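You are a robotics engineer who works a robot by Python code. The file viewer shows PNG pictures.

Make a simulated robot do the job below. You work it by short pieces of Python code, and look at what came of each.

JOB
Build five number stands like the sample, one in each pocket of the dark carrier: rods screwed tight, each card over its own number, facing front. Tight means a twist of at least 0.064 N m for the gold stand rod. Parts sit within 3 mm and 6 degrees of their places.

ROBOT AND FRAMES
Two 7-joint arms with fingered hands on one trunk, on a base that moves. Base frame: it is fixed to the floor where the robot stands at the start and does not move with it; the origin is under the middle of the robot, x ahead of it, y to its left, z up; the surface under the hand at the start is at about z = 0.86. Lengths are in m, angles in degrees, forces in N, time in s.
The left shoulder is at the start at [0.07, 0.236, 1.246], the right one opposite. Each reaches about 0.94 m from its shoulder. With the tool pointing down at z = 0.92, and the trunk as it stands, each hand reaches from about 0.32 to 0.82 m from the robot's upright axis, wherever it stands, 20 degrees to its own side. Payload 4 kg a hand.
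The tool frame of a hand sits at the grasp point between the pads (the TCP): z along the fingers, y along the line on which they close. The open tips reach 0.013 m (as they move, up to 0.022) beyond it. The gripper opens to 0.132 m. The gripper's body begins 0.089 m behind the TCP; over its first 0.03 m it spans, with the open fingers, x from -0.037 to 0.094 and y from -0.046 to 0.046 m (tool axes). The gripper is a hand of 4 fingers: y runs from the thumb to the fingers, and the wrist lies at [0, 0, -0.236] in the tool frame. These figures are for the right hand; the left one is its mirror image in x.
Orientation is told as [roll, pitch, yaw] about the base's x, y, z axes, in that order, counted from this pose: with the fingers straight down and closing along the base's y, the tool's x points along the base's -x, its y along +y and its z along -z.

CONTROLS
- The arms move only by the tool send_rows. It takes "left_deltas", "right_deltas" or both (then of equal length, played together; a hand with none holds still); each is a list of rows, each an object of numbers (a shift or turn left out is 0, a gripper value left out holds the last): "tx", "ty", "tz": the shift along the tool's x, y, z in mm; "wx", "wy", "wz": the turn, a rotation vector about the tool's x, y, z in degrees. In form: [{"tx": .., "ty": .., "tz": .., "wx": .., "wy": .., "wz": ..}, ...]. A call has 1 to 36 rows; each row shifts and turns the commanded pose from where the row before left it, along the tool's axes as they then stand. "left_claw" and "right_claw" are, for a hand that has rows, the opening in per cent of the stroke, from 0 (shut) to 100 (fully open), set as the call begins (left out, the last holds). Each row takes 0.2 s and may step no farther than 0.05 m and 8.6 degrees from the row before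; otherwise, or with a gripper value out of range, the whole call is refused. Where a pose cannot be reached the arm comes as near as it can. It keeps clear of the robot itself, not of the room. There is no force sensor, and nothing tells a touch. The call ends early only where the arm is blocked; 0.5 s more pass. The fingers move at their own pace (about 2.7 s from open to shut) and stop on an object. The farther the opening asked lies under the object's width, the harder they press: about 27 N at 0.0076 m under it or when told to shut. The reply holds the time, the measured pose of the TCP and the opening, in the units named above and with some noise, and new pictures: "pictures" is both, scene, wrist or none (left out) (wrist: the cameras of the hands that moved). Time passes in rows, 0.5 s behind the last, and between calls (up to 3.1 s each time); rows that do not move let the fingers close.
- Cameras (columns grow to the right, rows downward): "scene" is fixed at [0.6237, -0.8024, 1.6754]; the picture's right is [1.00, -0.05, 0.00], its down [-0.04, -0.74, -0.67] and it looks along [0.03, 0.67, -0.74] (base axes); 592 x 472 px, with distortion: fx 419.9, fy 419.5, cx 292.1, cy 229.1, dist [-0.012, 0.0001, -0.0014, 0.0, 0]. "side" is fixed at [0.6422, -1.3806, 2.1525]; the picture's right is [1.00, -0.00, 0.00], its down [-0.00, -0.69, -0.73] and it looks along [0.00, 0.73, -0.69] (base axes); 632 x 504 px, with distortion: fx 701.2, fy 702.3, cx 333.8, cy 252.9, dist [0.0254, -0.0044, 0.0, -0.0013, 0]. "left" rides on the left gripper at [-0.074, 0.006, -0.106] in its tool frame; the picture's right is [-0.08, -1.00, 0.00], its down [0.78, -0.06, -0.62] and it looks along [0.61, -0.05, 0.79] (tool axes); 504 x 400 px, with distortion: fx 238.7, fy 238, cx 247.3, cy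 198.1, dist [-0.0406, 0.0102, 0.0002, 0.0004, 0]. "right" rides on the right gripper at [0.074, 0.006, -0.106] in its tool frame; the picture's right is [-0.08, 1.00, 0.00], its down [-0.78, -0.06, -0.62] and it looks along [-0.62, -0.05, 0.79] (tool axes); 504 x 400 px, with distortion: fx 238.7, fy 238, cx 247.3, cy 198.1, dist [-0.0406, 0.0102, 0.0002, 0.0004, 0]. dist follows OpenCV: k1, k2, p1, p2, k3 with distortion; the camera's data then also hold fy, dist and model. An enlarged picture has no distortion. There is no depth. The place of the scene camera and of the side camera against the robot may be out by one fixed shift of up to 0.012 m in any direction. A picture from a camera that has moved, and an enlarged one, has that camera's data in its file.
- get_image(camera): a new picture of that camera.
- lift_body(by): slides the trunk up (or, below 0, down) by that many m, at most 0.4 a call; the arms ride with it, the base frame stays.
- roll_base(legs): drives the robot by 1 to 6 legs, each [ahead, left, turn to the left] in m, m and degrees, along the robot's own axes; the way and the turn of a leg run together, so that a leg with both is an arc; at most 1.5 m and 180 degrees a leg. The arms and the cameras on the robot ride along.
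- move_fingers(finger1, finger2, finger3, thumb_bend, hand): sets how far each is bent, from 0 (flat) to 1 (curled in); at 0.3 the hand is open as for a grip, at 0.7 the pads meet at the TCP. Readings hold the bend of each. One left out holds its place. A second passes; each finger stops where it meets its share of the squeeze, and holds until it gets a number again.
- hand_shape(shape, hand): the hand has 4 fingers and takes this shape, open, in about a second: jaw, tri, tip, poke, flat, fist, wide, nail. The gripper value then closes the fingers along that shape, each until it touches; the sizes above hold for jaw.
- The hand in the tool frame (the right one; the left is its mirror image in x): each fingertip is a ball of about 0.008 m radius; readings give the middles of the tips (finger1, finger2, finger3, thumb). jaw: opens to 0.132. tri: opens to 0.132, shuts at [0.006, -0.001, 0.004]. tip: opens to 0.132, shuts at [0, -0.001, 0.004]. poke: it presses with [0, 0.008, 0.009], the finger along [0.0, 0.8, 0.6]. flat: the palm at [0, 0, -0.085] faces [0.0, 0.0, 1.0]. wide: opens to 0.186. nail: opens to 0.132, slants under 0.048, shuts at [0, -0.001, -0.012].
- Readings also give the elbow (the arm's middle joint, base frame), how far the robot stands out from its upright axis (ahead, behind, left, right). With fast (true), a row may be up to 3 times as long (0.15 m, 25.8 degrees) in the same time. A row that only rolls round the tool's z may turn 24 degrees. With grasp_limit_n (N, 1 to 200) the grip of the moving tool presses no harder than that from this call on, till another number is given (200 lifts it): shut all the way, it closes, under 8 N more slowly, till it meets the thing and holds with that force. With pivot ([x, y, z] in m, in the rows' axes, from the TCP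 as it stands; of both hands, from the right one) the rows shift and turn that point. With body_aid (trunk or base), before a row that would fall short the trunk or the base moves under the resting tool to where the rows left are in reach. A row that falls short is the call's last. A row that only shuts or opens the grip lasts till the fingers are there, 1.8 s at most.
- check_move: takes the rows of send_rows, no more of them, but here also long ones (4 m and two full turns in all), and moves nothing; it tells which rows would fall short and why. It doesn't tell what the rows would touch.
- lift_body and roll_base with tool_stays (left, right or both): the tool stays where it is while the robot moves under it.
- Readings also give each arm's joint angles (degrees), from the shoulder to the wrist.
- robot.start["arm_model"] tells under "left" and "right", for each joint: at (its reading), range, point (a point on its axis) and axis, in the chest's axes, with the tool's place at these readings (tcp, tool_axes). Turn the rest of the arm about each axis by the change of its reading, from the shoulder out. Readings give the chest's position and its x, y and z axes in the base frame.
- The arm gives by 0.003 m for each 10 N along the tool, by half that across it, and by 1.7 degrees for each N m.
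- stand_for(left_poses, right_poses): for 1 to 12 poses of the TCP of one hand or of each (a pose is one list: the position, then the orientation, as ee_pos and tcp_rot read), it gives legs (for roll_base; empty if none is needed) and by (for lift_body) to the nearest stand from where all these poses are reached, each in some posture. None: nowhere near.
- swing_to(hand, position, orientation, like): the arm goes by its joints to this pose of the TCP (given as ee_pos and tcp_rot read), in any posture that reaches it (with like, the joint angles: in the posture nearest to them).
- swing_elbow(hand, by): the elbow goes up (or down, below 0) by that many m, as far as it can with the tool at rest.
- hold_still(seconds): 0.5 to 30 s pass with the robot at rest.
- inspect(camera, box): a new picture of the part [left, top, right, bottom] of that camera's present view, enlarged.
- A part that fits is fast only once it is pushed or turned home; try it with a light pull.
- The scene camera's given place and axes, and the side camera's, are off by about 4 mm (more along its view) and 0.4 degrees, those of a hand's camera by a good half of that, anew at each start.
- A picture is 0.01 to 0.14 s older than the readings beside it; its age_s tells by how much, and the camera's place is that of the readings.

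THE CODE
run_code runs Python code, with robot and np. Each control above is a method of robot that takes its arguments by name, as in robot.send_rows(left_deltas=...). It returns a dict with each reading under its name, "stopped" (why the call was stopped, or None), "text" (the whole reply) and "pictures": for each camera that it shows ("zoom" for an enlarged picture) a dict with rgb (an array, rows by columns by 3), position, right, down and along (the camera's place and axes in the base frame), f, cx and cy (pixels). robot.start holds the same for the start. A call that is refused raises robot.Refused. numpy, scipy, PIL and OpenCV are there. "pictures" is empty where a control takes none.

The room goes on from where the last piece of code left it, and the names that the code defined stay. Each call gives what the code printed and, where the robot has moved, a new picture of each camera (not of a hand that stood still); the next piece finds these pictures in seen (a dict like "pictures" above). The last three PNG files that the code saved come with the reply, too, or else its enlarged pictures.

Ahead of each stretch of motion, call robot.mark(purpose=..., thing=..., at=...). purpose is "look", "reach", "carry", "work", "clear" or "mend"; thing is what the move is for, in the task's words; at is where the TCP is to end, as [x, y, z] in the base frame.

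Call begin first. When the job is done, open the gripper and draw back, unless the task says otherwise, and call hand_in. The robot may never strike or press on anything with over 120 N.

Request:
begin()

```text
The code runs in /workdir/runs/start0.
clock: 0.0
left_ee_pos: [0.4775, 0.0782, 1.1148]
left_tcp_rot: [0.2, 0.1, 0.0]
left_finger_gap: 0.1319
left_shape: jaw
left_bend: [0.3, 0.3, 0.3, 0.3]
left_fingertips: [[-0.023, 0.0739, 0.0054], [-0.0001, 0.0741, 0.0045], [0.0228, 0.0746, 0.0049], [0.0001, -0.0758, 0.0044]]
left_joint angles: [124.6, 22.5, -102.0, 104.9, -83.7, 31.1, -99.3]
left_elbow: [0.3496, 0.3413, 1.4291]
right_ee_pos: [0.4316, -0.3773, 1.1198]
right_tcp_rot: [0.1, 0.1, 0.0]
right_finger_gap: 0.1317
right_shape: jaw
right_bend: [0.3, 0.3, 0.3, 0.3]
right_fingertips: [[0.0229, 0.0735, 0.0055], [-0.0004, 0.0739, 0.0052], [-0.0223, 0.0744, 0.0042], [0.0002, -0.0745, 0.004]]
right_joint angles: [-14.1, 131.2, 23.2, 117.5, -72.7, 36.5, 47.0]
right_elbow: [0.1555, -0.4901, 1.4702]
trunk travel left (down, up): [-0.725, 0.215]
robot x, y, heading: [0.0021, 0.0004, 0.0]
stands out: [0.579, 0.288, 0.405, 0.575]
chest position: [0.0036, -0.0007, 1.2456]
chest axes: [[1.0, 0.0, -0.0031], [0.0, 1.0, 0.001], [0.0031, -0.001, 1.0]]
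at 0 s; pictures: scene, right, left, side
```

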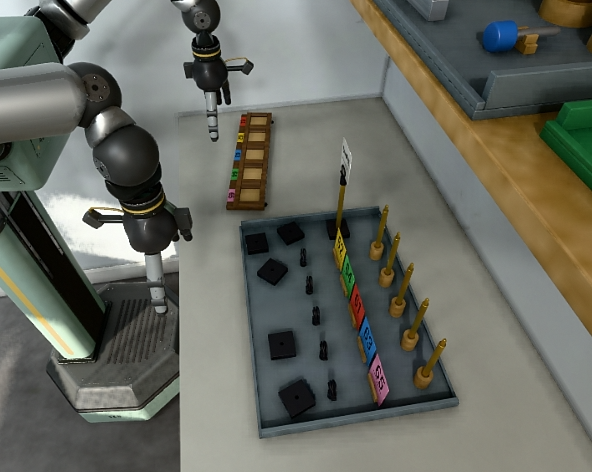

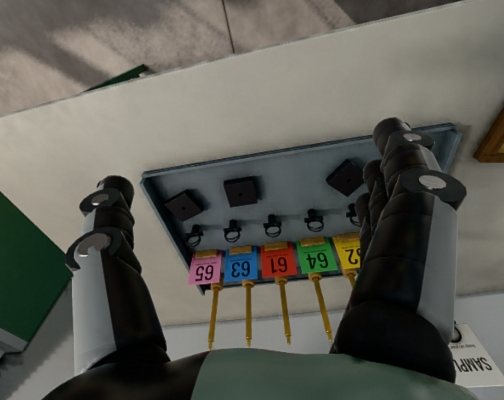

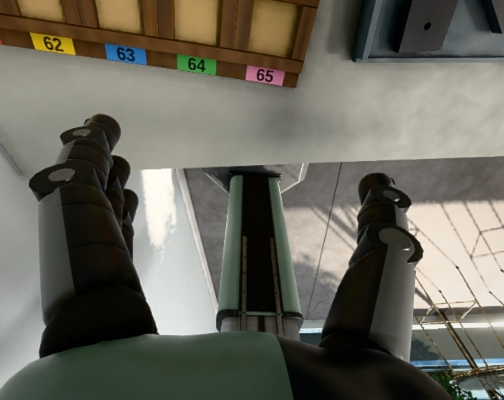

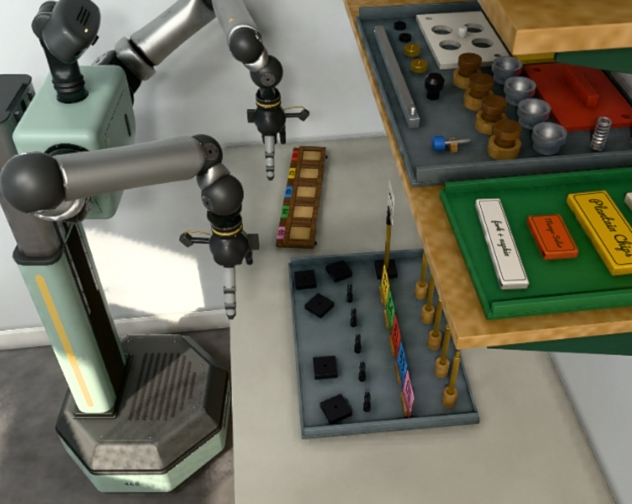

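```python
import cv2, os
from PIL import Image
print(robot.start.keys())
for k,v in robot.start['pictures'].items():
    print(k,{kk:(vv if kk!='rgb' else vv.shape) for kk,vv in v.items()})
print(robot.start['arm_model'])
r=robot.inspect(camera='scene',box=[225,120,475,450])
print(r['text']); print({kk:(vv if kk!='rgb' else vv.shape) for kk,vv in r['pictures']['zoom'].items()})
r=robot.inspect(camera='scene',box=[300,125,400,255])
r=robot.inspect(camera='scene',box=[200,100,300,220])
```

```text
dict_keys(['stopped', 'text', 'clock', 'left_ee_pos', 'left_tcp_rot', 'left_finger_gap', 'left_shape', 'left_bend', 'left_fingertips', 'left_joint angles', 'left_elbow', 'right_ee_pos', 'right_tcp_rot', 'right_finger_gap', 'right_shape', 'right_bend', 'right_fingertips', 'right_joint angles', 'right_elbow', 'trunk travel left (down, up)', 'robot x, y, heading', 'stands out', 'chest position', 'chest axes', 'pictures', 'arm_model'])
scene {'position': array([ 0.6237, -0.8024,  1.6754]), 'right': array([ 0.9986, -0.052 ,  0.    ]), 'down': array([-0.0387, -0.743 , -0.6682]), 'along': array([ 0.0348,  0.6673, -0.744 ]), 'f': 419.9, 'cx': 292.1, 'cy': 229.1, 'fy': 419.5, 'dist': array([-0.012 ,  0.0001, -0.0014,  0.    ,  0.    ]), 'model': 'radial', 'age_s': 0.087, 'rgb': (472, 592, 3)}
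right {'position': array([ 0.3565, -0.3722,  1.2265]), 'right': array([0.0773, 0.9971, 0.0011]), 'down': array([ 0.7855, -0.0616,  0.6158]), 'along': array([ 0.614 , -0.0468, -0.7879]), 'f': 238.7, 'cx': 247.3, 'cy': 198.1, 'fy': 238.0, 'dist': array([-0.0406,  0.0102,  0.0002,  0.0004,  0.    ]), 'model': 'radial', 'age_s': 0.107, 'rgb': (400, 504, 3)}
left {'position': array([0.5527, 0.0831, 1.22  ]), 'right': array([ 0.077 , -0.997 , -0.0016]), 'down': array([-0.7835, -0.0615,  0.6183]), 'along': array([-0.6166, -0.0463, -0.7859]), 'f': 238.7, 'cx': 247.3, 'cy': 198.1, 'fy': 238.0, 'dist': array([-0.0406,  0.0102,  0.0002,  0.0004,  0.    ]), 'model': 'radial', 'age_s': 0.112, 'rgb': (400, 504, 3)}
side {'position': array([ 0.6422, -1.3806,  2.1525]), 'right': array([ 1.e+00, -6.e-04,  0.e+00]), 'down': array([-4.000e-04, -6.864e-01, -7.272e-01]), 'along': array([ 5.000e-04,  7.272e-01, -6.864e-01]), 'f': 701.2, 'cx': 333.8, 'cy': 252.9, 'fy': 702.3, 'dist': array([ 0.0254, -0.0044,  0.    , -0.0013,  0.    ]), 'model': 'radial', 'age_s': 0.085, 'rgb': (504, 632, 3)}
{'left': {'at': [124.59, 22.53, -102.0, 104.87, -83.68, 31.08, -99.32], 'range': [[-66.0, 170.0], [-23.0, 147.0], [-147.0, 147.0], [2.0, 144.0], [-84.0, 84.0], [-115.0, 115.0], [-172.0, 172.0]], 'point': [[0.0662, 0.1635, 0.0003], [0.0662, 0.2367, 0.0002], [0.1452, 0.2767, 0.0551], [0.3431, 0.3417, 0.1844], [0.4305, 0.0738, 0.1748], [0.4708, 0.0803, 0.1078], [0.471, 0.0803, 0.0528]], 'axis': [[0.0, -1.0, 0.001], [-0.5702, 0.0008, 0.8215], [-0.7588, -0.3838, -0.5263], [0.4923, 0.1911, -0.8492], [-0.8428, -0.139, -0.5199], [-0.1619, 0.9868, -0.0014], [-0.0045, 0.0007, 1.0]], 'slides': [False, False, False, False, False, False, False], 'tcp': [0.4719, 0.0802, -0.1286], 'tool_axes': [[-1.0, 0.0001, -0.0045],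 [0.0001, 1.0, -0.0007], [0.0045, -0.0007, -1.0]]}, 'right': {'at': [-14.08, 131.16, 23.21, 117.49, -72.69, 36.48, 47.04], 'range': [[-66.0, 170.0], [-23.0, 147.0], [-147.0, 147.0], [2.0, 144.0], [-84.0, 84.0], [-115.0, 115.0], [-172.0, 172.0]], 'point': [[0.0662, -0.161, 0.0006], [0.0662, -0.2343, 0.0007], [0.0826, -0.3127, 0.0674], [0.1513, -0.4874, 0.225], [0.3887, -0.3428, 0.1777], [0.4232, -0.3747, 0.1148], [0.4234, -0.3748, 0.0598]], 'axis': [[0.0, -1.0, 0.001], [-0.9707, 0.0002, 0.2403], [0.1581, -0.7522, 0.6396], [-0.2163, 0.6057, 0.7658], [0.585, -0.5475, 0.5983], [0.6819, 0.7315, 0.0027], [0.0053, -0.0012, -1.0]], 'slides': [False, False, False, False, False, False, False], 'tcp': [0.4244, -0.375, -0.1215], 'tool_axes': [[-1.0, 0.0006, -0.0053], [0.0006, 1.0, -0.0012], [0.0053, -0.0012, -1.0]]}}
1.43 times; it has an f, cx and cy of its own
{'position': array([ 0.6237, -0.8024,  1.6754]), 'right': array([ 0.9986, -0.052 ,  0.    ]), 'down': array([-0.0387, -0.743 , -0.6682]), 'along': array([ 0.0348,  0.6673, -0.744 ]), 'f': 601.7, 'cx': 212.2, 'cy': 156.5, 'age_s': 0.087, 'rgb': (476, 592, 3)}
at 0 s; pictures: 002_zoom.png, 003_zoom.png, 004_zoom.png
```

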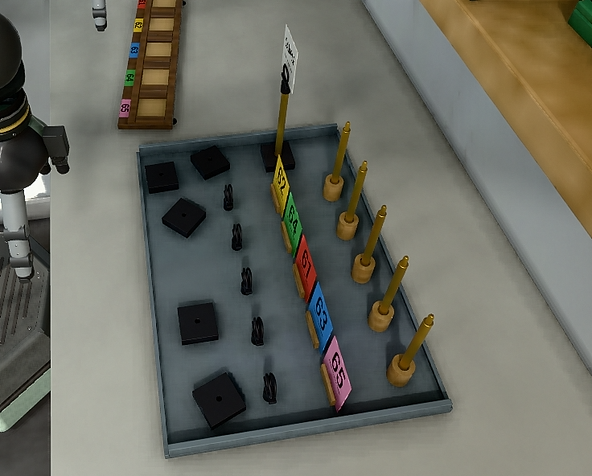

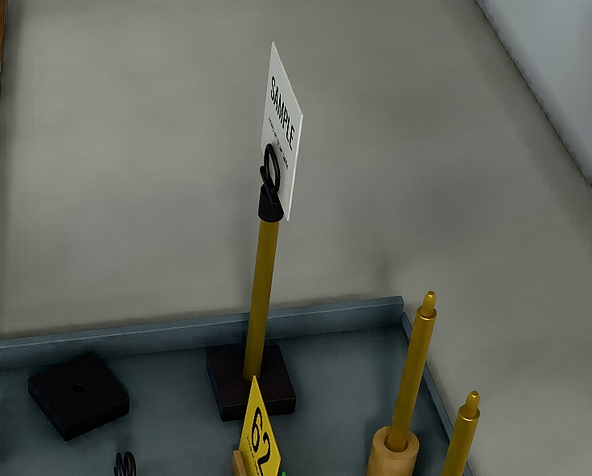

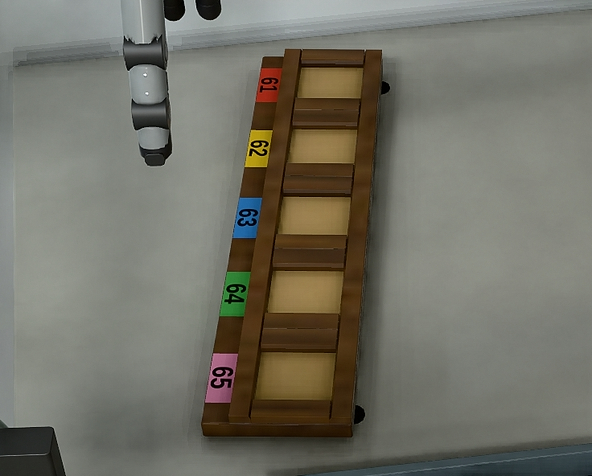

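```python
r=robot.inspect(camera='scene',box=[285,325,365,415])
r=robot.inspect(camera='scene',box=[375,310,465,410])
r=robot.inspect(camera='right',box=[160,170,290,300])
```

```text
at 0 s; pictures: 005_zoom.png, 006_zoom.png, 007_zoom.png
```

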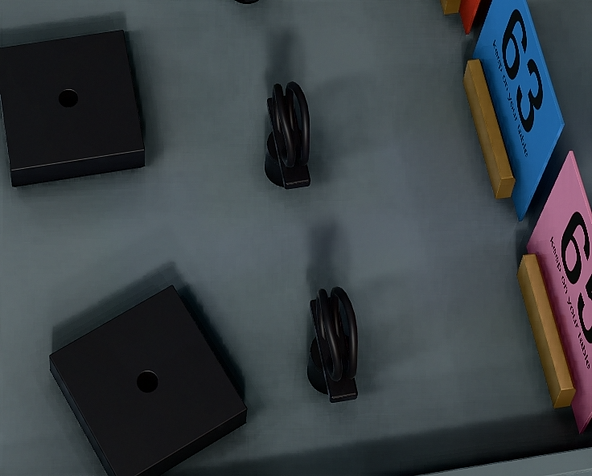

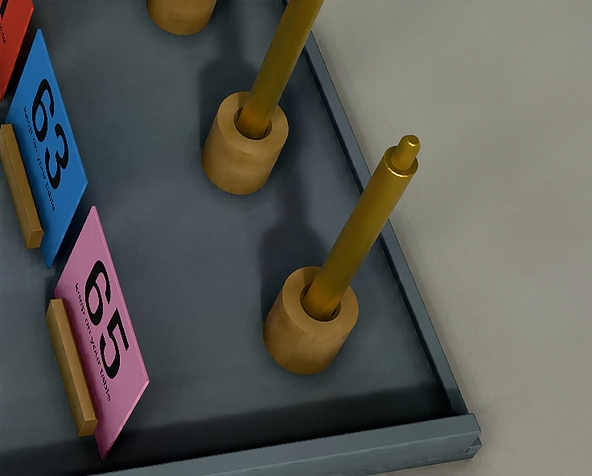

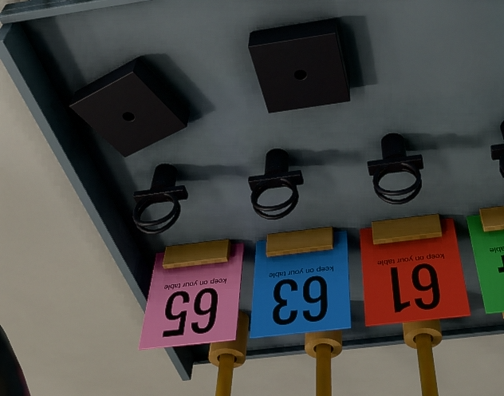

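```python
r=robot.inspect(camera='scene',box=[315,135,375,205])
r=robot.inspect(camera='right',box=[425,300,504,400])
r=robot.inspect(camera='right',box=[185,260,365,360])
```

```text
at 0 s; pictures: 008_zoom.png, 009_zoom.png, 010_zoom.png
```

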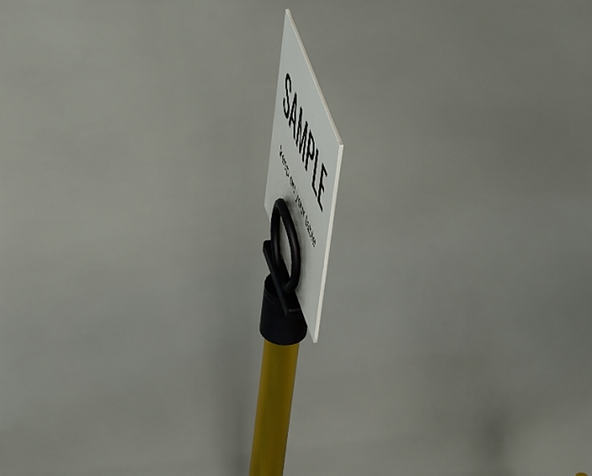

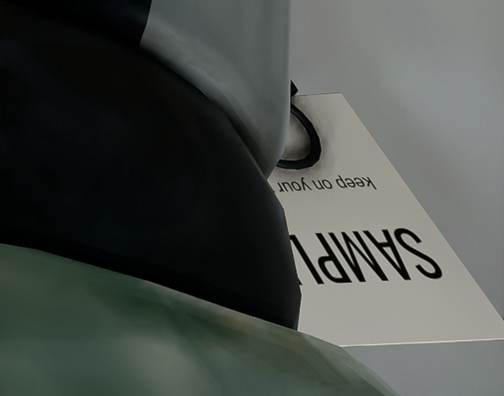

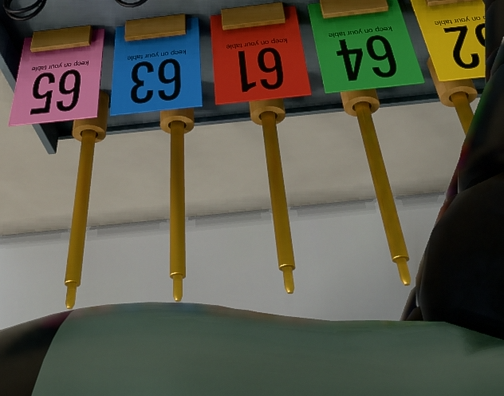

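```python
import numpy as np, cv2
from PIL import Image, ImageDraw
from scipy.spatial.transform import Rotation as Rot
from scipy.optimize import least_squares
np.set_printoptions(precision=4,suppress=True,linewidth=160)
def camR(p):
    M=np.array([p['right'],p['down'],p['along']],float)
    U,_,Vt=np.linalg.svd(M); return U@Vt
def Kd(p):
    K=np.array([[p['f'],0,p['cx']],[0,p.get('fy',p['f']),p['cy']],[0,0,1.]])
    d=np.array(p['dist'],float) if 'dist' in p else np.zeros(5)
    return K,d
def ray(p,u,v):
    K,d=Kd(p)
    xy=cv2.undistortPoints(np.array([[[u,v]]],float),K,d)[0,0]
    w=camR(p).T@np.array([xy[0],xy[1],1.]); return np.array(p['position'],float),w/np.linalg.norm(w)
def proj(p,P):
    P=np.atleast_2d(np.array(P,float)); K,d=Kd(p)
    Q=(P-p['position'])@camR(p).T
    uv,_=cv2.projectPoints(Q,np.zeros(3),np.zeros(3),K,d); return uv[:,0,:]
def onz(p,u,v,z):
    o,w=ray(p,u,v); return o+w*(z-o[2])/w[2]
def onplane(p,u,v,P0,n):
    o,w=ray(p,u,v); n=np.array(n,float); return o+w*((np.array(P0)-o)@n)/(w@n)
def tri(*obs):
    A=np.zeros((3,3));b=np.zeros(3);rs=[]
    for p,u,v in obs:
        o,w=ray(p,u,v); M=np.eye(3)-np.outer(w,w); A+=M;b+=M@o; rs.append((o,M))
    X=np.linalg.solve(A,b); return X,[round(float(np.linalg.norm(M@(X-o)))*1000,1) for o,M in rs]
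Z={}
def zoom(name,cam,box):
    r=robot.inspect(camera=cam,box=[int(round(b)) for b in box]); Z[name]=r['pictures']['zoom']; return Z[name]
def show(p,fn,scale=2,gamma=1.0,grid=50,pts=None,lines=None,crop=None):
    im=p['rgb'].astype(float)/255
    im=(np.clip(im,0,1)**gamma*255).astype(np.uint8)
    x0,y0=0,0
    if crop: x0,y0,x1,y1=crop; im=im[y0:y1,x0:x1]
    im=cv2.resize(im,None,fx=scale,fy=scale,interpolation=cv2.INTER_CUBIC)
    I=Image.fromarray(im); D=ImageDraw.Draw(I)
    T=lambda u,v:((u-x0+.5)*scale-.5,(v-y0+.5)*scale-.5)
    if grid:
        H,W=p['rgb'].shape[:2]
        for u in range(0,W,grid):
            for v in range(0,H,grid):
                a,b=T(u,v); D.line([a-3,b,a+3,b],fill=(0,255,255)); D.line([a,b-3,a,b+3],fill=(0,255,255))
        for u in range(0,W,grid): D.text((T(u,0)[0]+2,2),str(u),fill=(255,255,0))
        for v in range(0,H,grid): D.text((2,T(0,v)[1]+2),str(v),fill=(255,255,0))
    if pts is not None:
        for u,v in proj(p,pts):
            a,b=T(u,v); D.ellipse([a-2,b-2,a+2,b+2],outline=(255,0,0))
    if lines is not None:
        for L in lines:
            uv=proj(p,L); D.line([T(*q) for q in uv],fill=(255,0,0),width=1)
    I.save(fn)
show(zoom('side_rods','side',[375,240,485,420]),'a.png',gamma=.8)
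show(zoom('side_bases','side',[280,245,390,435]),'b.png',gamma=.6)
show(zoom('side_car','side',[255,140,355,255]),'c.png',gamma=.8)
```

```text
at 0 s; pictures: a.png, b.png, c.png
```

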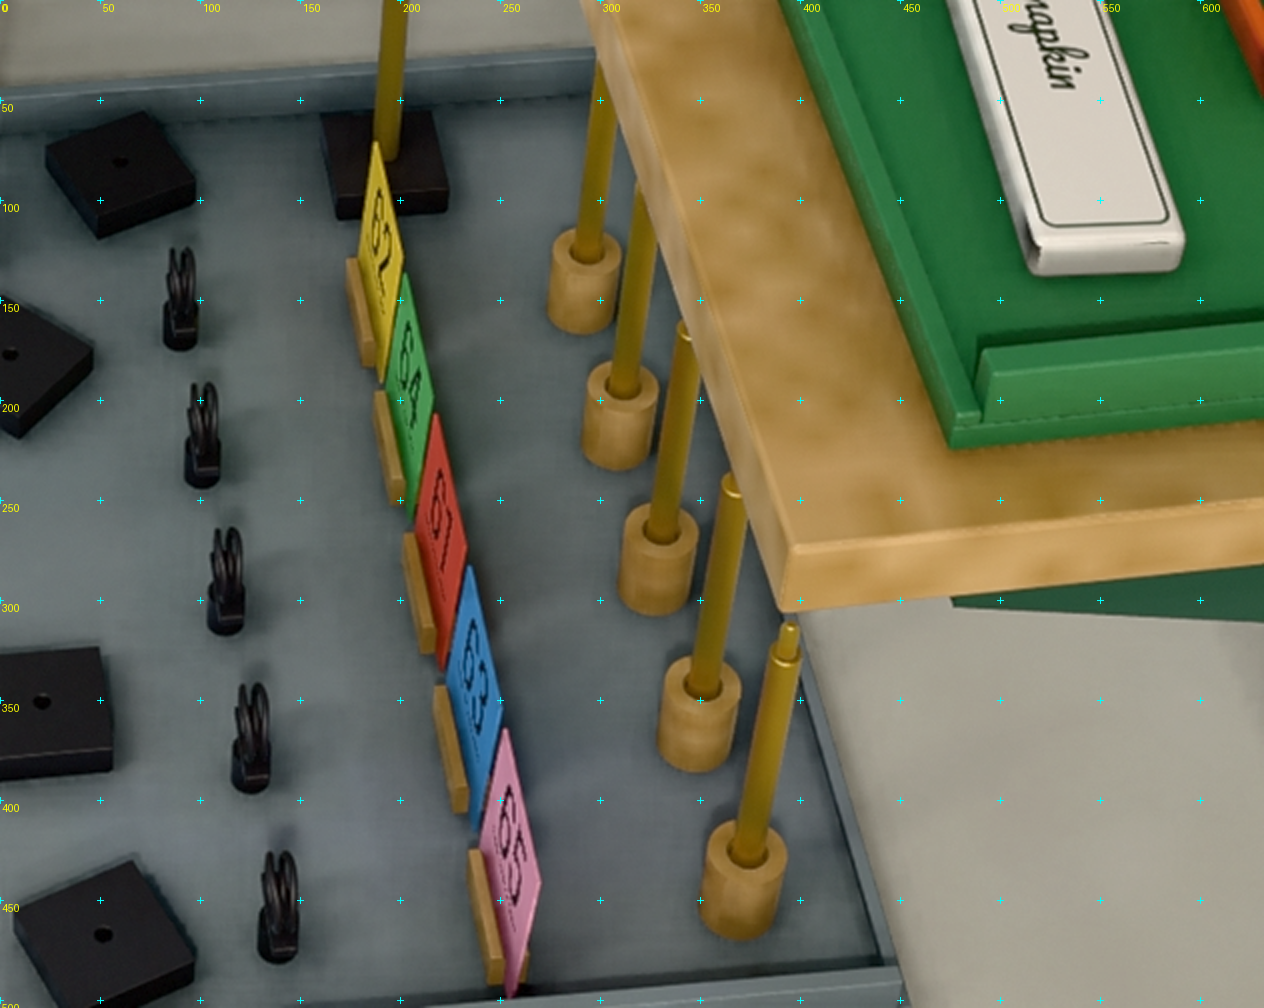

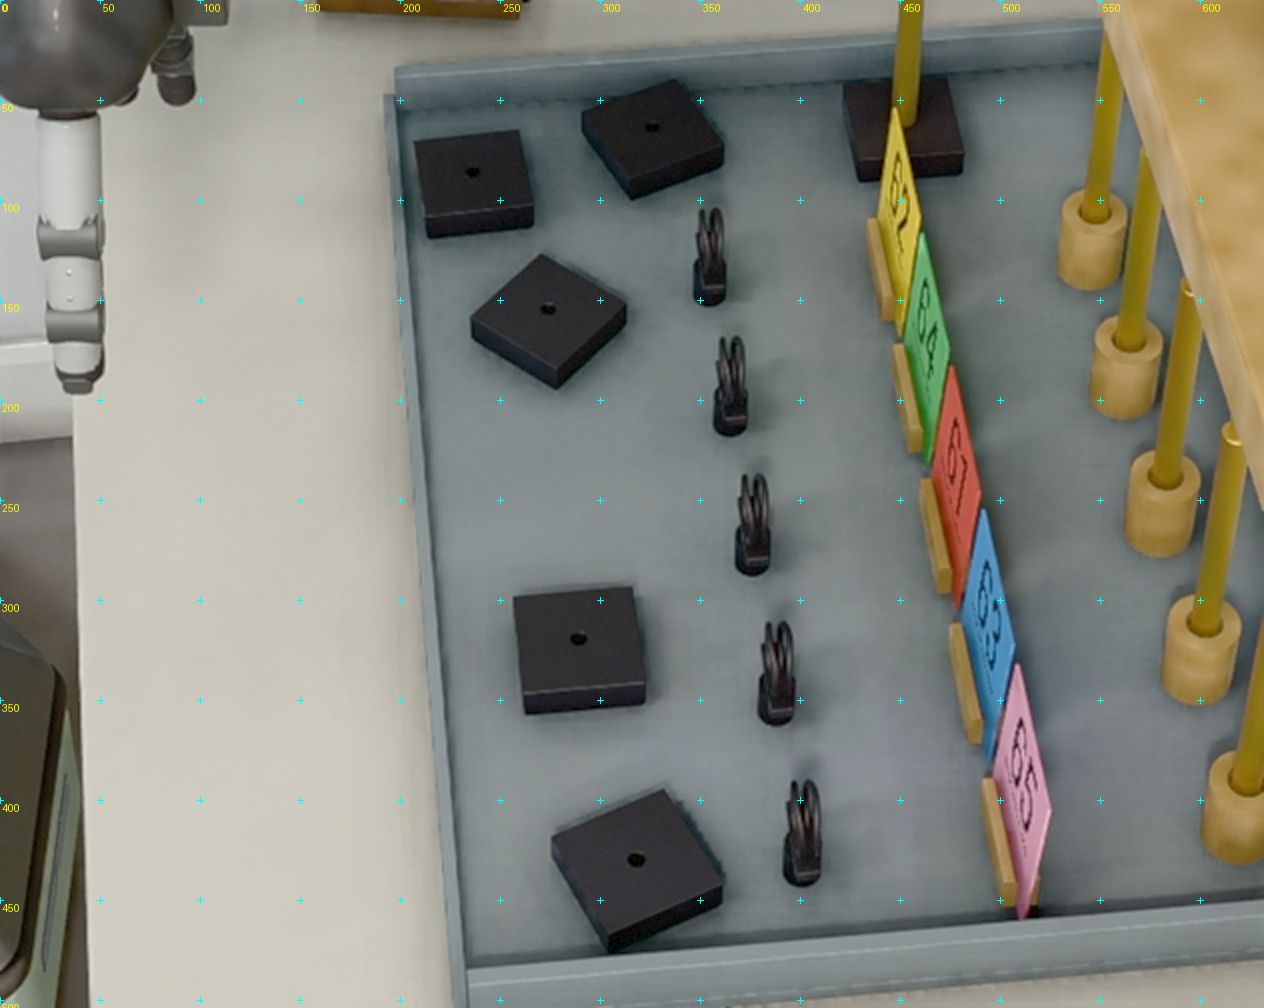

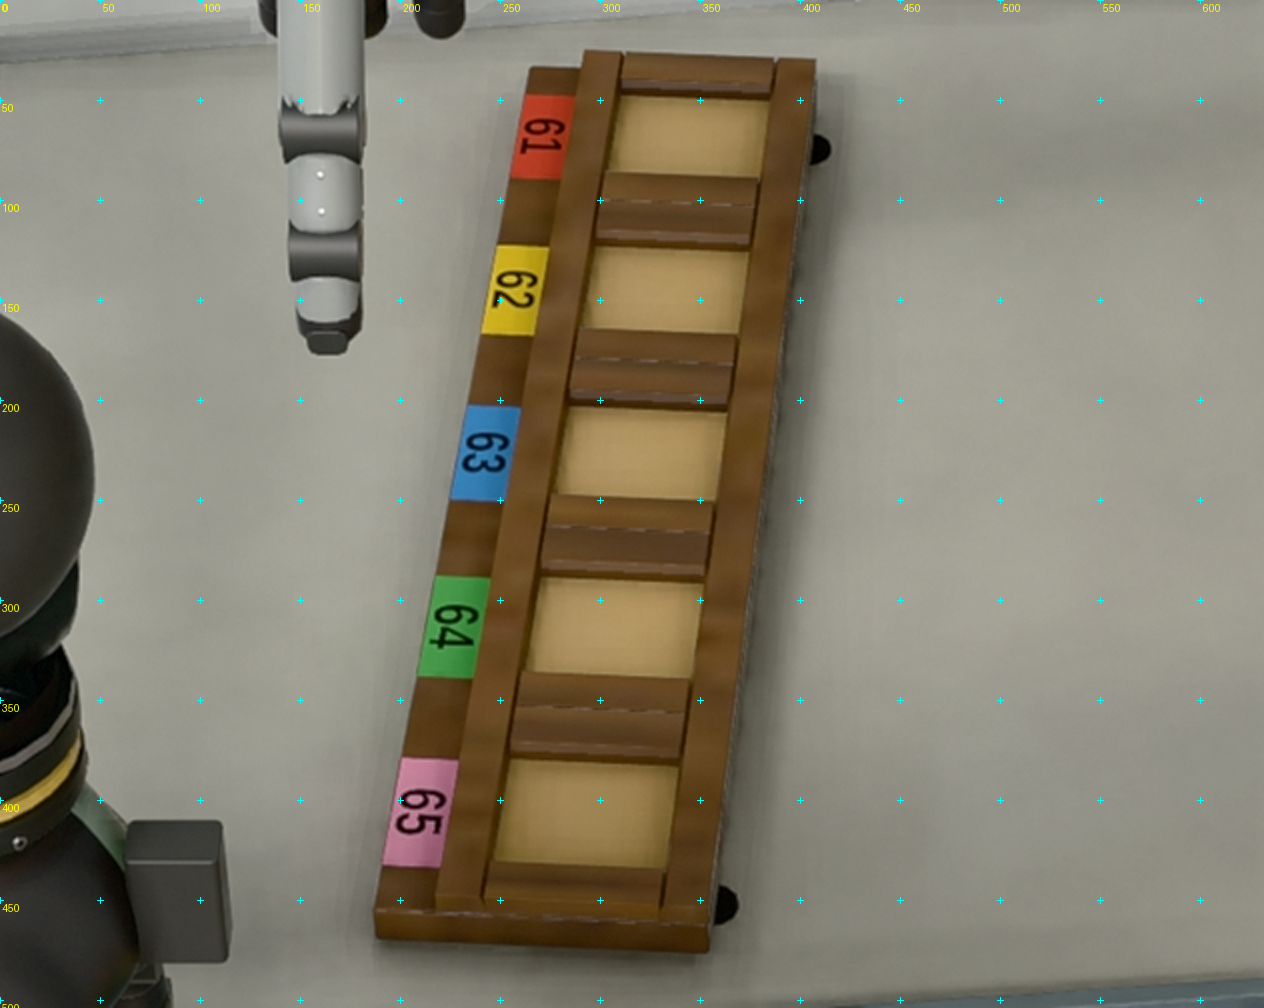

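```python
show(zoom('sc_far','scene',[235,195,415,335]),'a.png',gamma=.6)
show(zoom('sc_near','scene',[255,290,465,440]),'b.png',gamma=.6)
show(zoom('sc_car','scene',[200,105,300,215]),'c.png',gamma=.8)
```

```text
at 0 s; pictures: a.png, b.png, c.png
```

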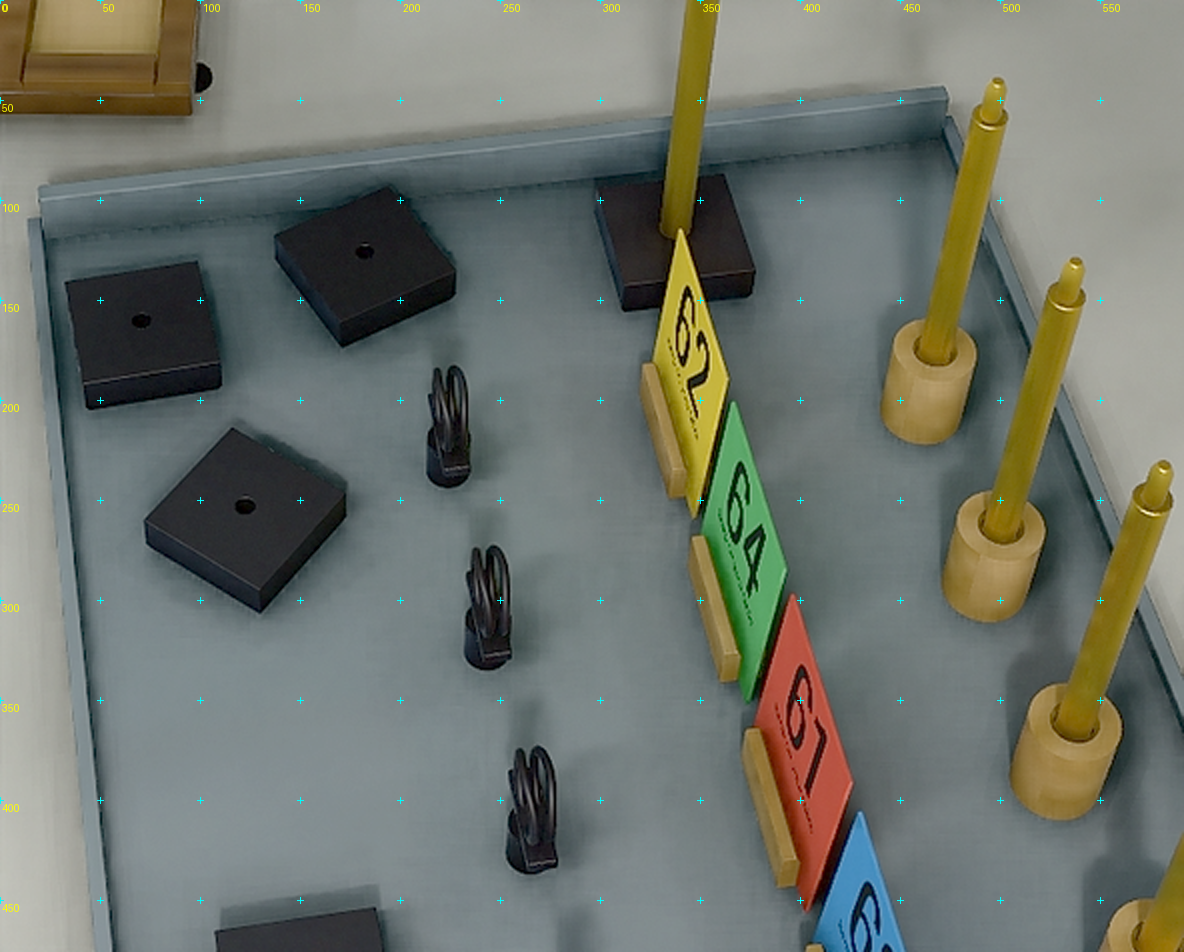

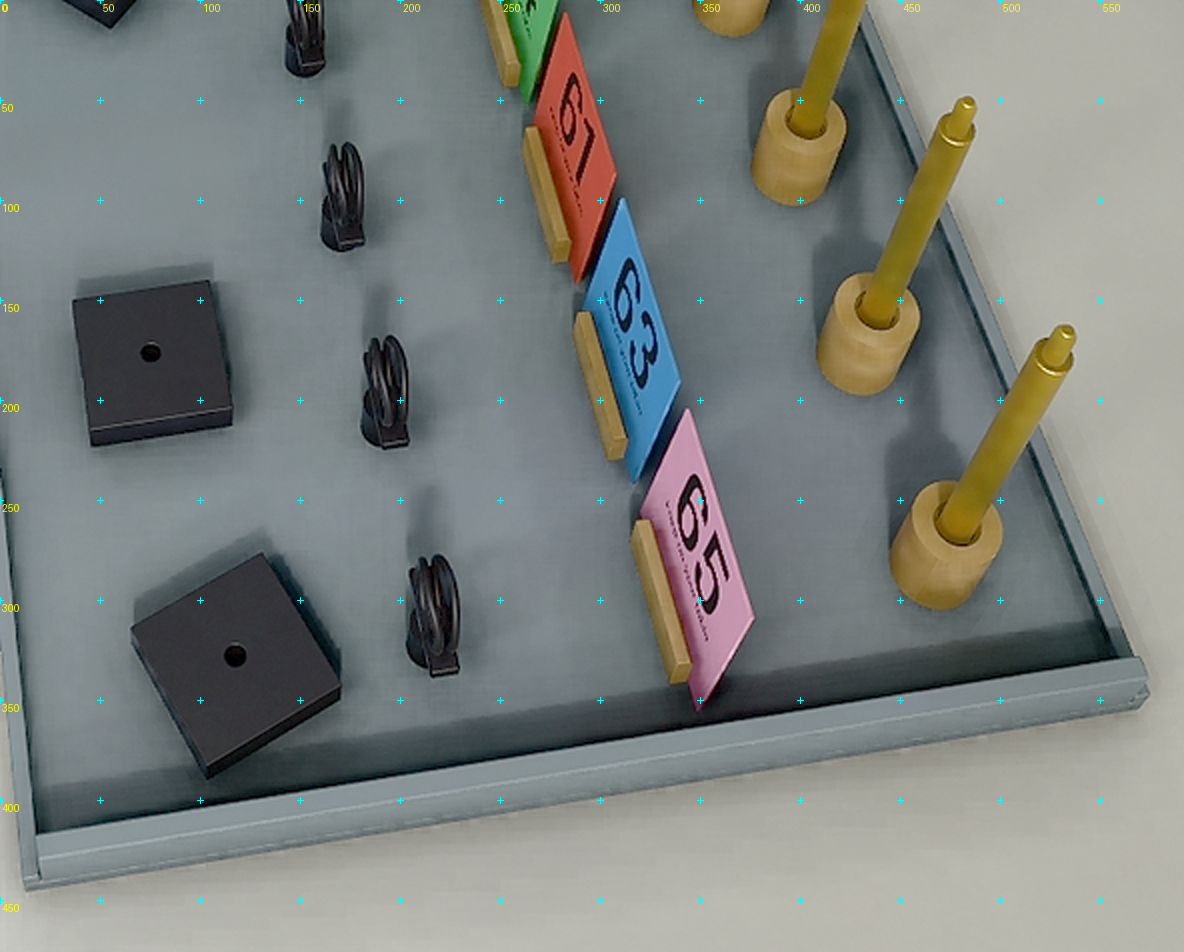

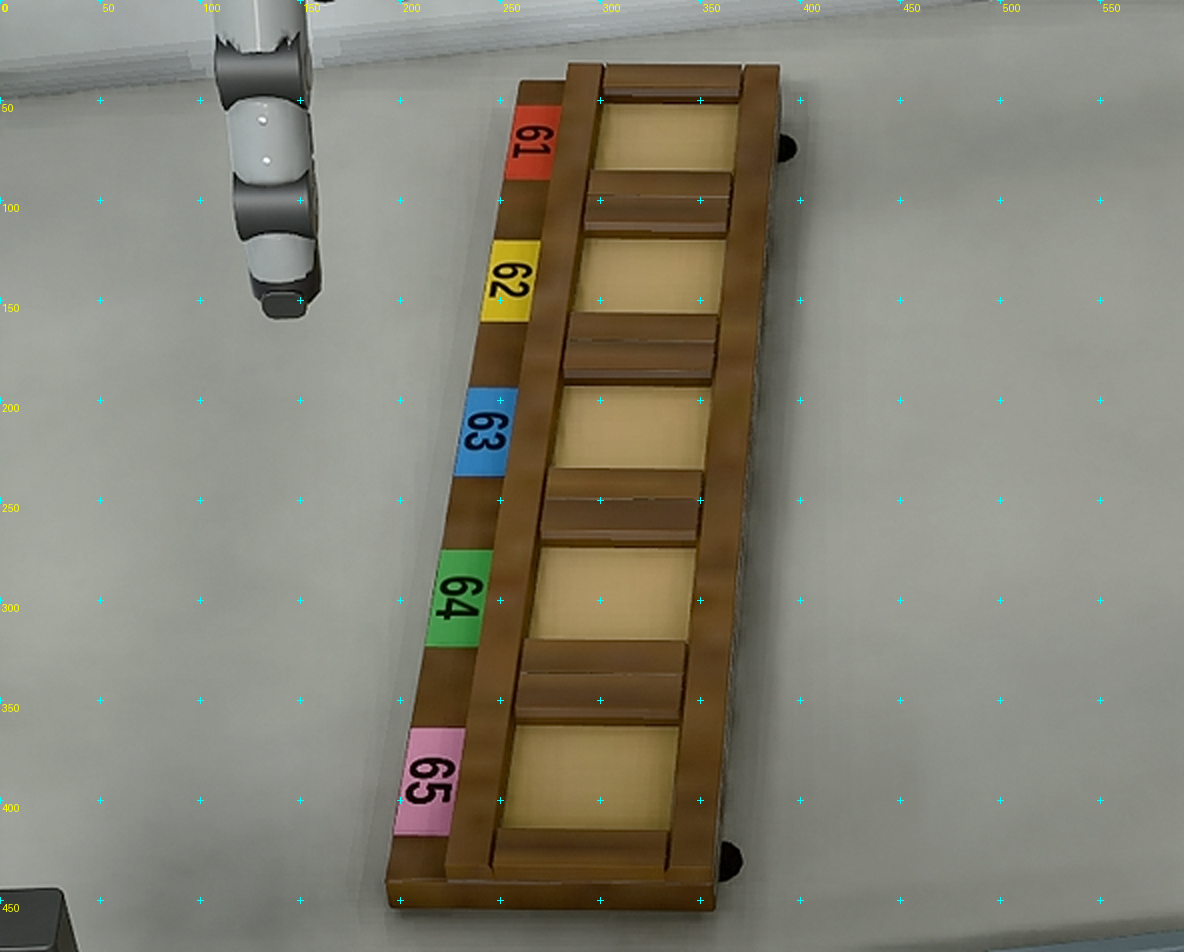

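```python
show(zoom('r0_a','right',[150,150,380,350]),'a.png',gamma=.6)
show(zoom('l0_a','left',[90,0,330,100]),'b.png',gamma=.7)
show(zoom('l0_b','left',[330,0,504,100]),'c.png',gamma=.7)
```

```text
at 0 s; pictures: a.png, b.png, c.png
```

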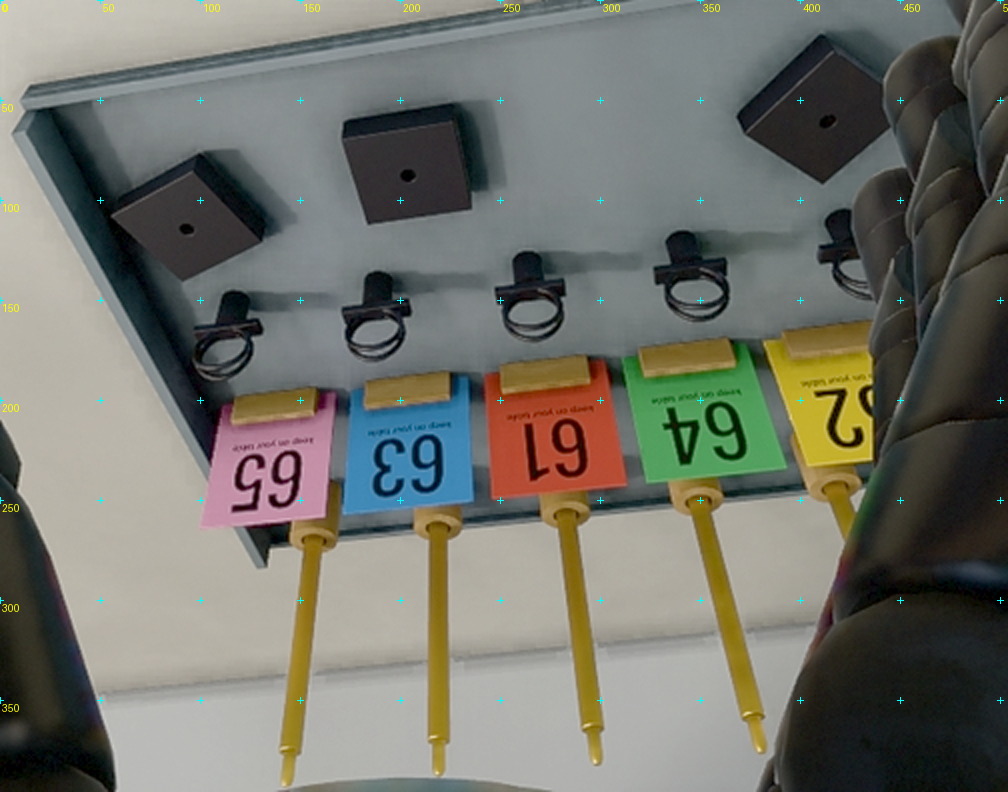

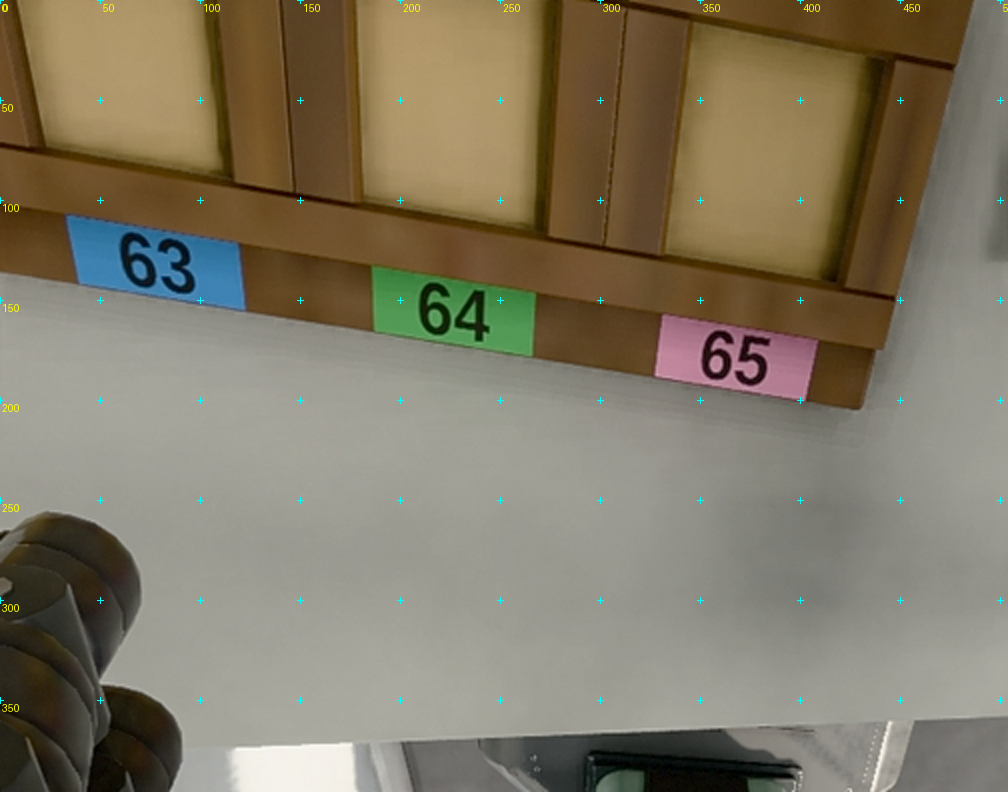

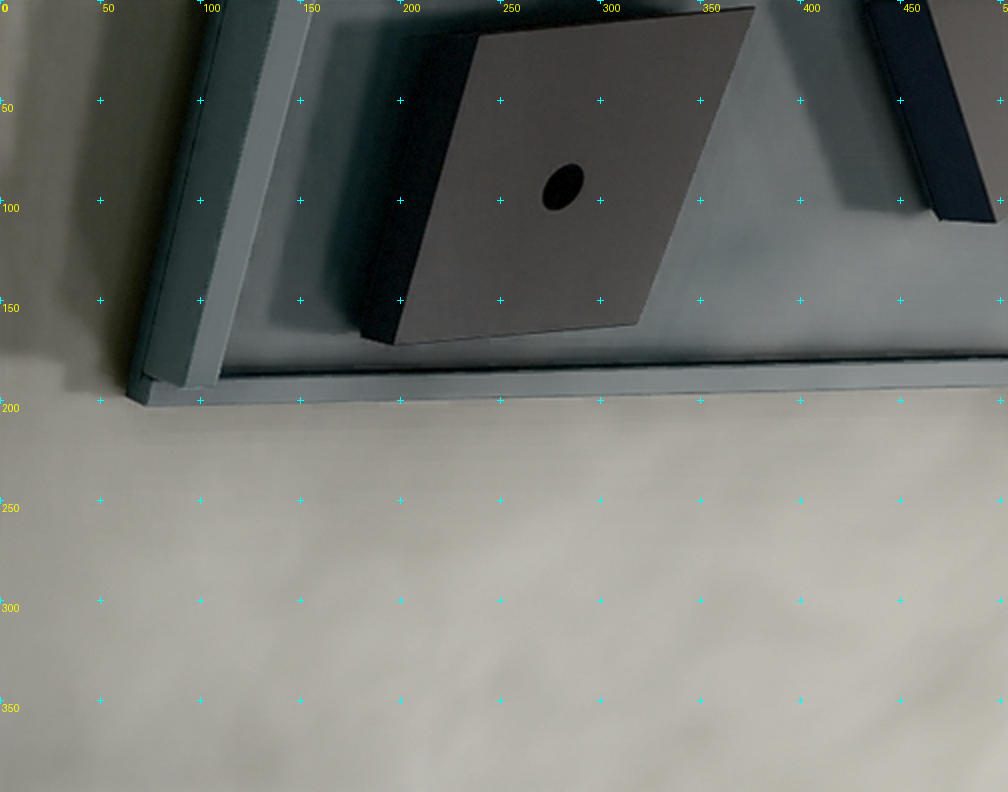

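```python
OBS=[]
def ob(img,s=2,**kw):
    for k,(u,v) in kw.items(): OBS.append((img,k,(u+.5)/s-.5,(v+.5)/s-.5))
ob('side_bases',B1=(473,172),B2=(652,127),B3=(548,309),B4=(578,638),B5=(636,859),
 B1a=(415,142),B1b=(519,130),B1c=(533,204),B1d=(426,212),B3a=(542,254),B3b=(626,302),B3c=(557,365),B3d=(472,316),
 B4a=(513,597),B4b=(632,587),B4c=(645,683),B4d=(524,692),B5a=(552,837),B5b=(664,789),B5c=(722,880),B5d=(608,932),
 B2a=(582,112),B2b=(675,80),B2c=(724,143),B2d=(630,176),
 c62f=(895,108),c62n=(921,218),c64f=(922,233),c64n=(950,352),c61f=(952,366),c61n=(981,495),c63f=(983,510),c63n=(1015,650),c65f=(1017,664),c65n=(1051,810))
ob('sc_far',B1=(141,320),B2=(365,251),B3=(245,506),B1a=(66,283),B1b=(197,262),B1c=(220,361),B1d=(84,383),
 B2a=(275,237),B2b=(389,186),B2c=(456,267),B2d=(340,321),B3a=(232,428),B3b=(346,493),B3c=(259,591),B3d=(145,521),
 R1=(997,81),R2=(1075,261),R3=(1163,464),c62f=(681,229),c62n=(729,380),c64f=(733,402),c64n=(787,570),c61f=(792,595),c61n=(852,782),c63f=(860,813))
ob('sc_near',B4=(150,352),B5=(235,655),B4a=(73,300),B4b=(209,281),B4c=(231,407),B4d=(90,429),B5a=(132,627),B5b=(262,553),B5c=(340,685),B5d=(206,764),
 R4=(966,101),R5=(1065,330),c61f=(565,12),c61n=(616,175),c63f=(623,198),c63n=(680,381),c65f=(688,409),c65n=(754,617))
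ob('side_rods',R5=(790,626))
ob('r0_a',B5=(186,229),B4=(408,175),B3=(827,121),R5=(287,786),R4=(439,776),R3=(598,765),R2=(761,753),
 c65n=(201,528),c65f=(326,520),c63n=(343,513),c63f=(473,502),c61n=(493,498),c61f=(626,486),c64n=(646,482),c64f=(786,469),c62n=(809,465),
 B4d=(343,138),B4a=(455,122),B4b=(471,209),B4c=(368,224),B5c=(112,215),B5d=(197,172),B5a=(263,238),B5b=(184,280))
OBS=[o for o in OBS if not(o[0]=='r0_a' and o[1].startswith('B5') and len(o[1])==3)]
ob('l0_b',B1=(563,187),B1b=(480,35),B1c=(755,8),B1d=(637,324),B1a=(396,345))
ob('side_car',L65f=(400,757),L65n=(383,865),L64f=(433,576),L64n=(418,676),L63f=(464,405),L63n=(450,500),L62f=(493,245),L62n=(481,334),L61f=(524,95),L61n=(510,178))
ob('sc_car',L65f=(411,728),L65n=(394,835),L64f=(441,549),L64n=(426,646),L63f=(468,387),L63n=(454,476),L62f=(494,240),L62n=(481,321),L61f=(516,106),L61n=(504,179))
ob('l0_a',L65n=(806,401),L65f=(655,376),L64n=(533,356),L64f=(374,331),L63n=(246,310),L63f=(78,283))
CAMOF={'side_bases':'side','side_rods':'side','side_car':'side','sc_far':'scene','sc_near':'scene','sc_car':'scene','r0_a':'r0','l0_a':'l0','l0_b':'l0'}
def corr(p,d):
    q=dict(p); R=Rot.from_rotvec(d[3:6]).as_matrix()
    q['position']=np.array(p['position'])+d[:3]
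    for k in('right','down','along'): q[k]=R@np.array(p[k])
    return q
def bundle(OBS,verbose=True):
    names=sorted({o[1] for o in OBS}); names=[n for n in names if len({CAMOF[o[0]] for o in OBS if o[1]==n})>1]
    O=[o for o in OBS if o[1] in names]
    cams=sorted({CAMOF[o[0]] for o in O})
    X0=[tri(*[(Z[o[0]],o[2],o[3]) for o in O if o[1]==n])[0] for n in names]
    x0=np.r_[np.zeros(3+6*len(cams)),np.ravel(X0)]
    def un(x):
        D={c:x[3+6*i:9+6*i].copy() for i,c in enumerate(cams)}
        for c in('scene','side'): D[c][:3]+=x[:3]
        return D,x[3+6*len(cams):].reshape(-1,3)
    imgs=sorted({o[0] for o in O})
    def f(x):
        D,X=un(x); r=[x[:3]/.007]
        for i,c in enumerate(cams):
            d=x[3+6*i:9+6*i]
            r.append(d[:3]/(.003 if c in('scene','side') else .0017)); r.append(d[3:]/np.radians(.3 if c in('scene','side') else .2))
        for im in imgs:
            oo=[o for o in O if o[0]==im]
            uv=proj(corr(Z[im],D[CAMOF[im]]),X[[names.index(o[1]) for o in oo]])
            r.append((uv-np.array([o[2:] for o in oo])).ravel()/.6)
        return np.concatenate(r)
    s=least_squares(f,x0,loss='soft_l1',x_scale=.001); D,X=un(s.x)
    if verbose:
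        print('rms',np.sqrt(np.mean(s.fun**2)),'max',abs(s.fun).max())
        for c in cams: print(c,D[c][:3]*1000,np.degrees(D[c][3:]))
    return D,dict(zip(names,X))
DC,PT=bundle(OBS)
for k,v in PT.items(): print(k,v)
```

```text
rms 0.45308628219058544 max 2.4791957909415414
l0 [-0.1169 -0.0699  0.1212] [0.0384 0.0172 0.2516]
r0 [ 0.4235  0.1425 -0.4105] [ 0.041   0.0359 -0.0368]
scene [-6.0944 -1.9354  6.8146] [0.0089 0.2167 0.0032]
side [-9.5404 -0.784   6.8221] [-0.0882 -0.011  -0.0275]
B1 [ 0.5612 -0.1253  0.8848]
B1a [ 0.5319 -0.1047  0.8844]
B1b [ 0.5825 -0.0964  0.8842]
B1c [ 0.5905 -0.1467  0.8845]
B1d [ 0.5398 -0.1543  0.885 ]
B2 [ 0.6473 -0.0951  0.885 ]
B2a [ 0.613  -0.0935  0.8935]
B2b [ 0.659  -0.0519  0.875 ]
B2c [ 0.6823 -0.1007  0.8797]
B2d [ 0.6361 -0.1387  0.8953]
B3 [ 0.5984 -0.2147  0.8848]
B3a [ 0.5946 -0.1764  0.8816]
B3b [ 0.6346 -0.2146  0.8899]
B3c [ 0.603  -0.2613  0.8989]
B3d [ 0.5633 -0.222   0.8886]
B4 [ 0.6137 -0.4034  0.8847]
B4a [ 0.5859 -0.3803  0.8836]
B4b [ 0.6368 -0.3754  0.8839]
B4c [ 0.6421 -0.4259  0.8837]
B4d [ 0.5912 -0.431   0.8835]
B5 [ 0.6381 -0.5142  0.8845]
B5a [ 0.6041 -0.5023  0.8828]
B5b [ 0.6497 -0.4797  0.8838]
B5c [ 0.6723 -0.5277  0.8898]
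B5d [ 0.6268 -0.5489  0.8853]
L61f [0.5052 0.4477 0.8705]
L61n [0.5031 0.3874 0.8777]
L62f [0.4975 0.372  0.8604]
L62n [0.497  0.3008 0.8754]
L63f [0.4939 0.2588 0.8775]
L63n [0.4909 0.2089 0.877 ]
L64f [0.4879 0.17   0.8766]
L64n [0.4852 0.12   0.8766]
L65f [0.482  0.0807 0.8762]
L65n [0.4791 0.0307 0.876 ]
R2 [ 0.861  -0.2509  1.0416]
R3 [ 0.8692 -0.3299  1.0414]
R4 [ 0.8768 -0.4098  1.0412]
R5 [ 0.8851 -0.4892  1.0405]
c61f [ 0.7749 -0.3052  0.947 ]
c61n [ 0.783  -0.3739  0.9447]
c62f [ 0.7588 -0.1476  0.949 ]
c62n [ 0.7673 -0.2138  0.9446]
c63f [ 0.7832 -0.3847  0.9465]
c63n [ 0.7911 -0.454   0.9443]
c64f [ 0.7669 -0.2255  0.9469]
c64n [ 0.7751 -0.2946  0.945 ]
c65f [ 0.7912 -0.4645  0.9474]
c65n [ 0.7993 -0.533   0.9446]
at 0 s; pictures: none, as the robot has not moved
```

```python
show(zoom('sc_shelf','scene',[340,0,592,270]),'a.png',gamma=.8)
show(zoom('side_shelf','side',[335,0,632,400]),'b.png',gamma=.8)
show(zoom('side_base','side',[30,280,300,504]),'c.png',gamma=.7)
```

```text
at 0 s; pictures: a.png, b.png, c.png
```

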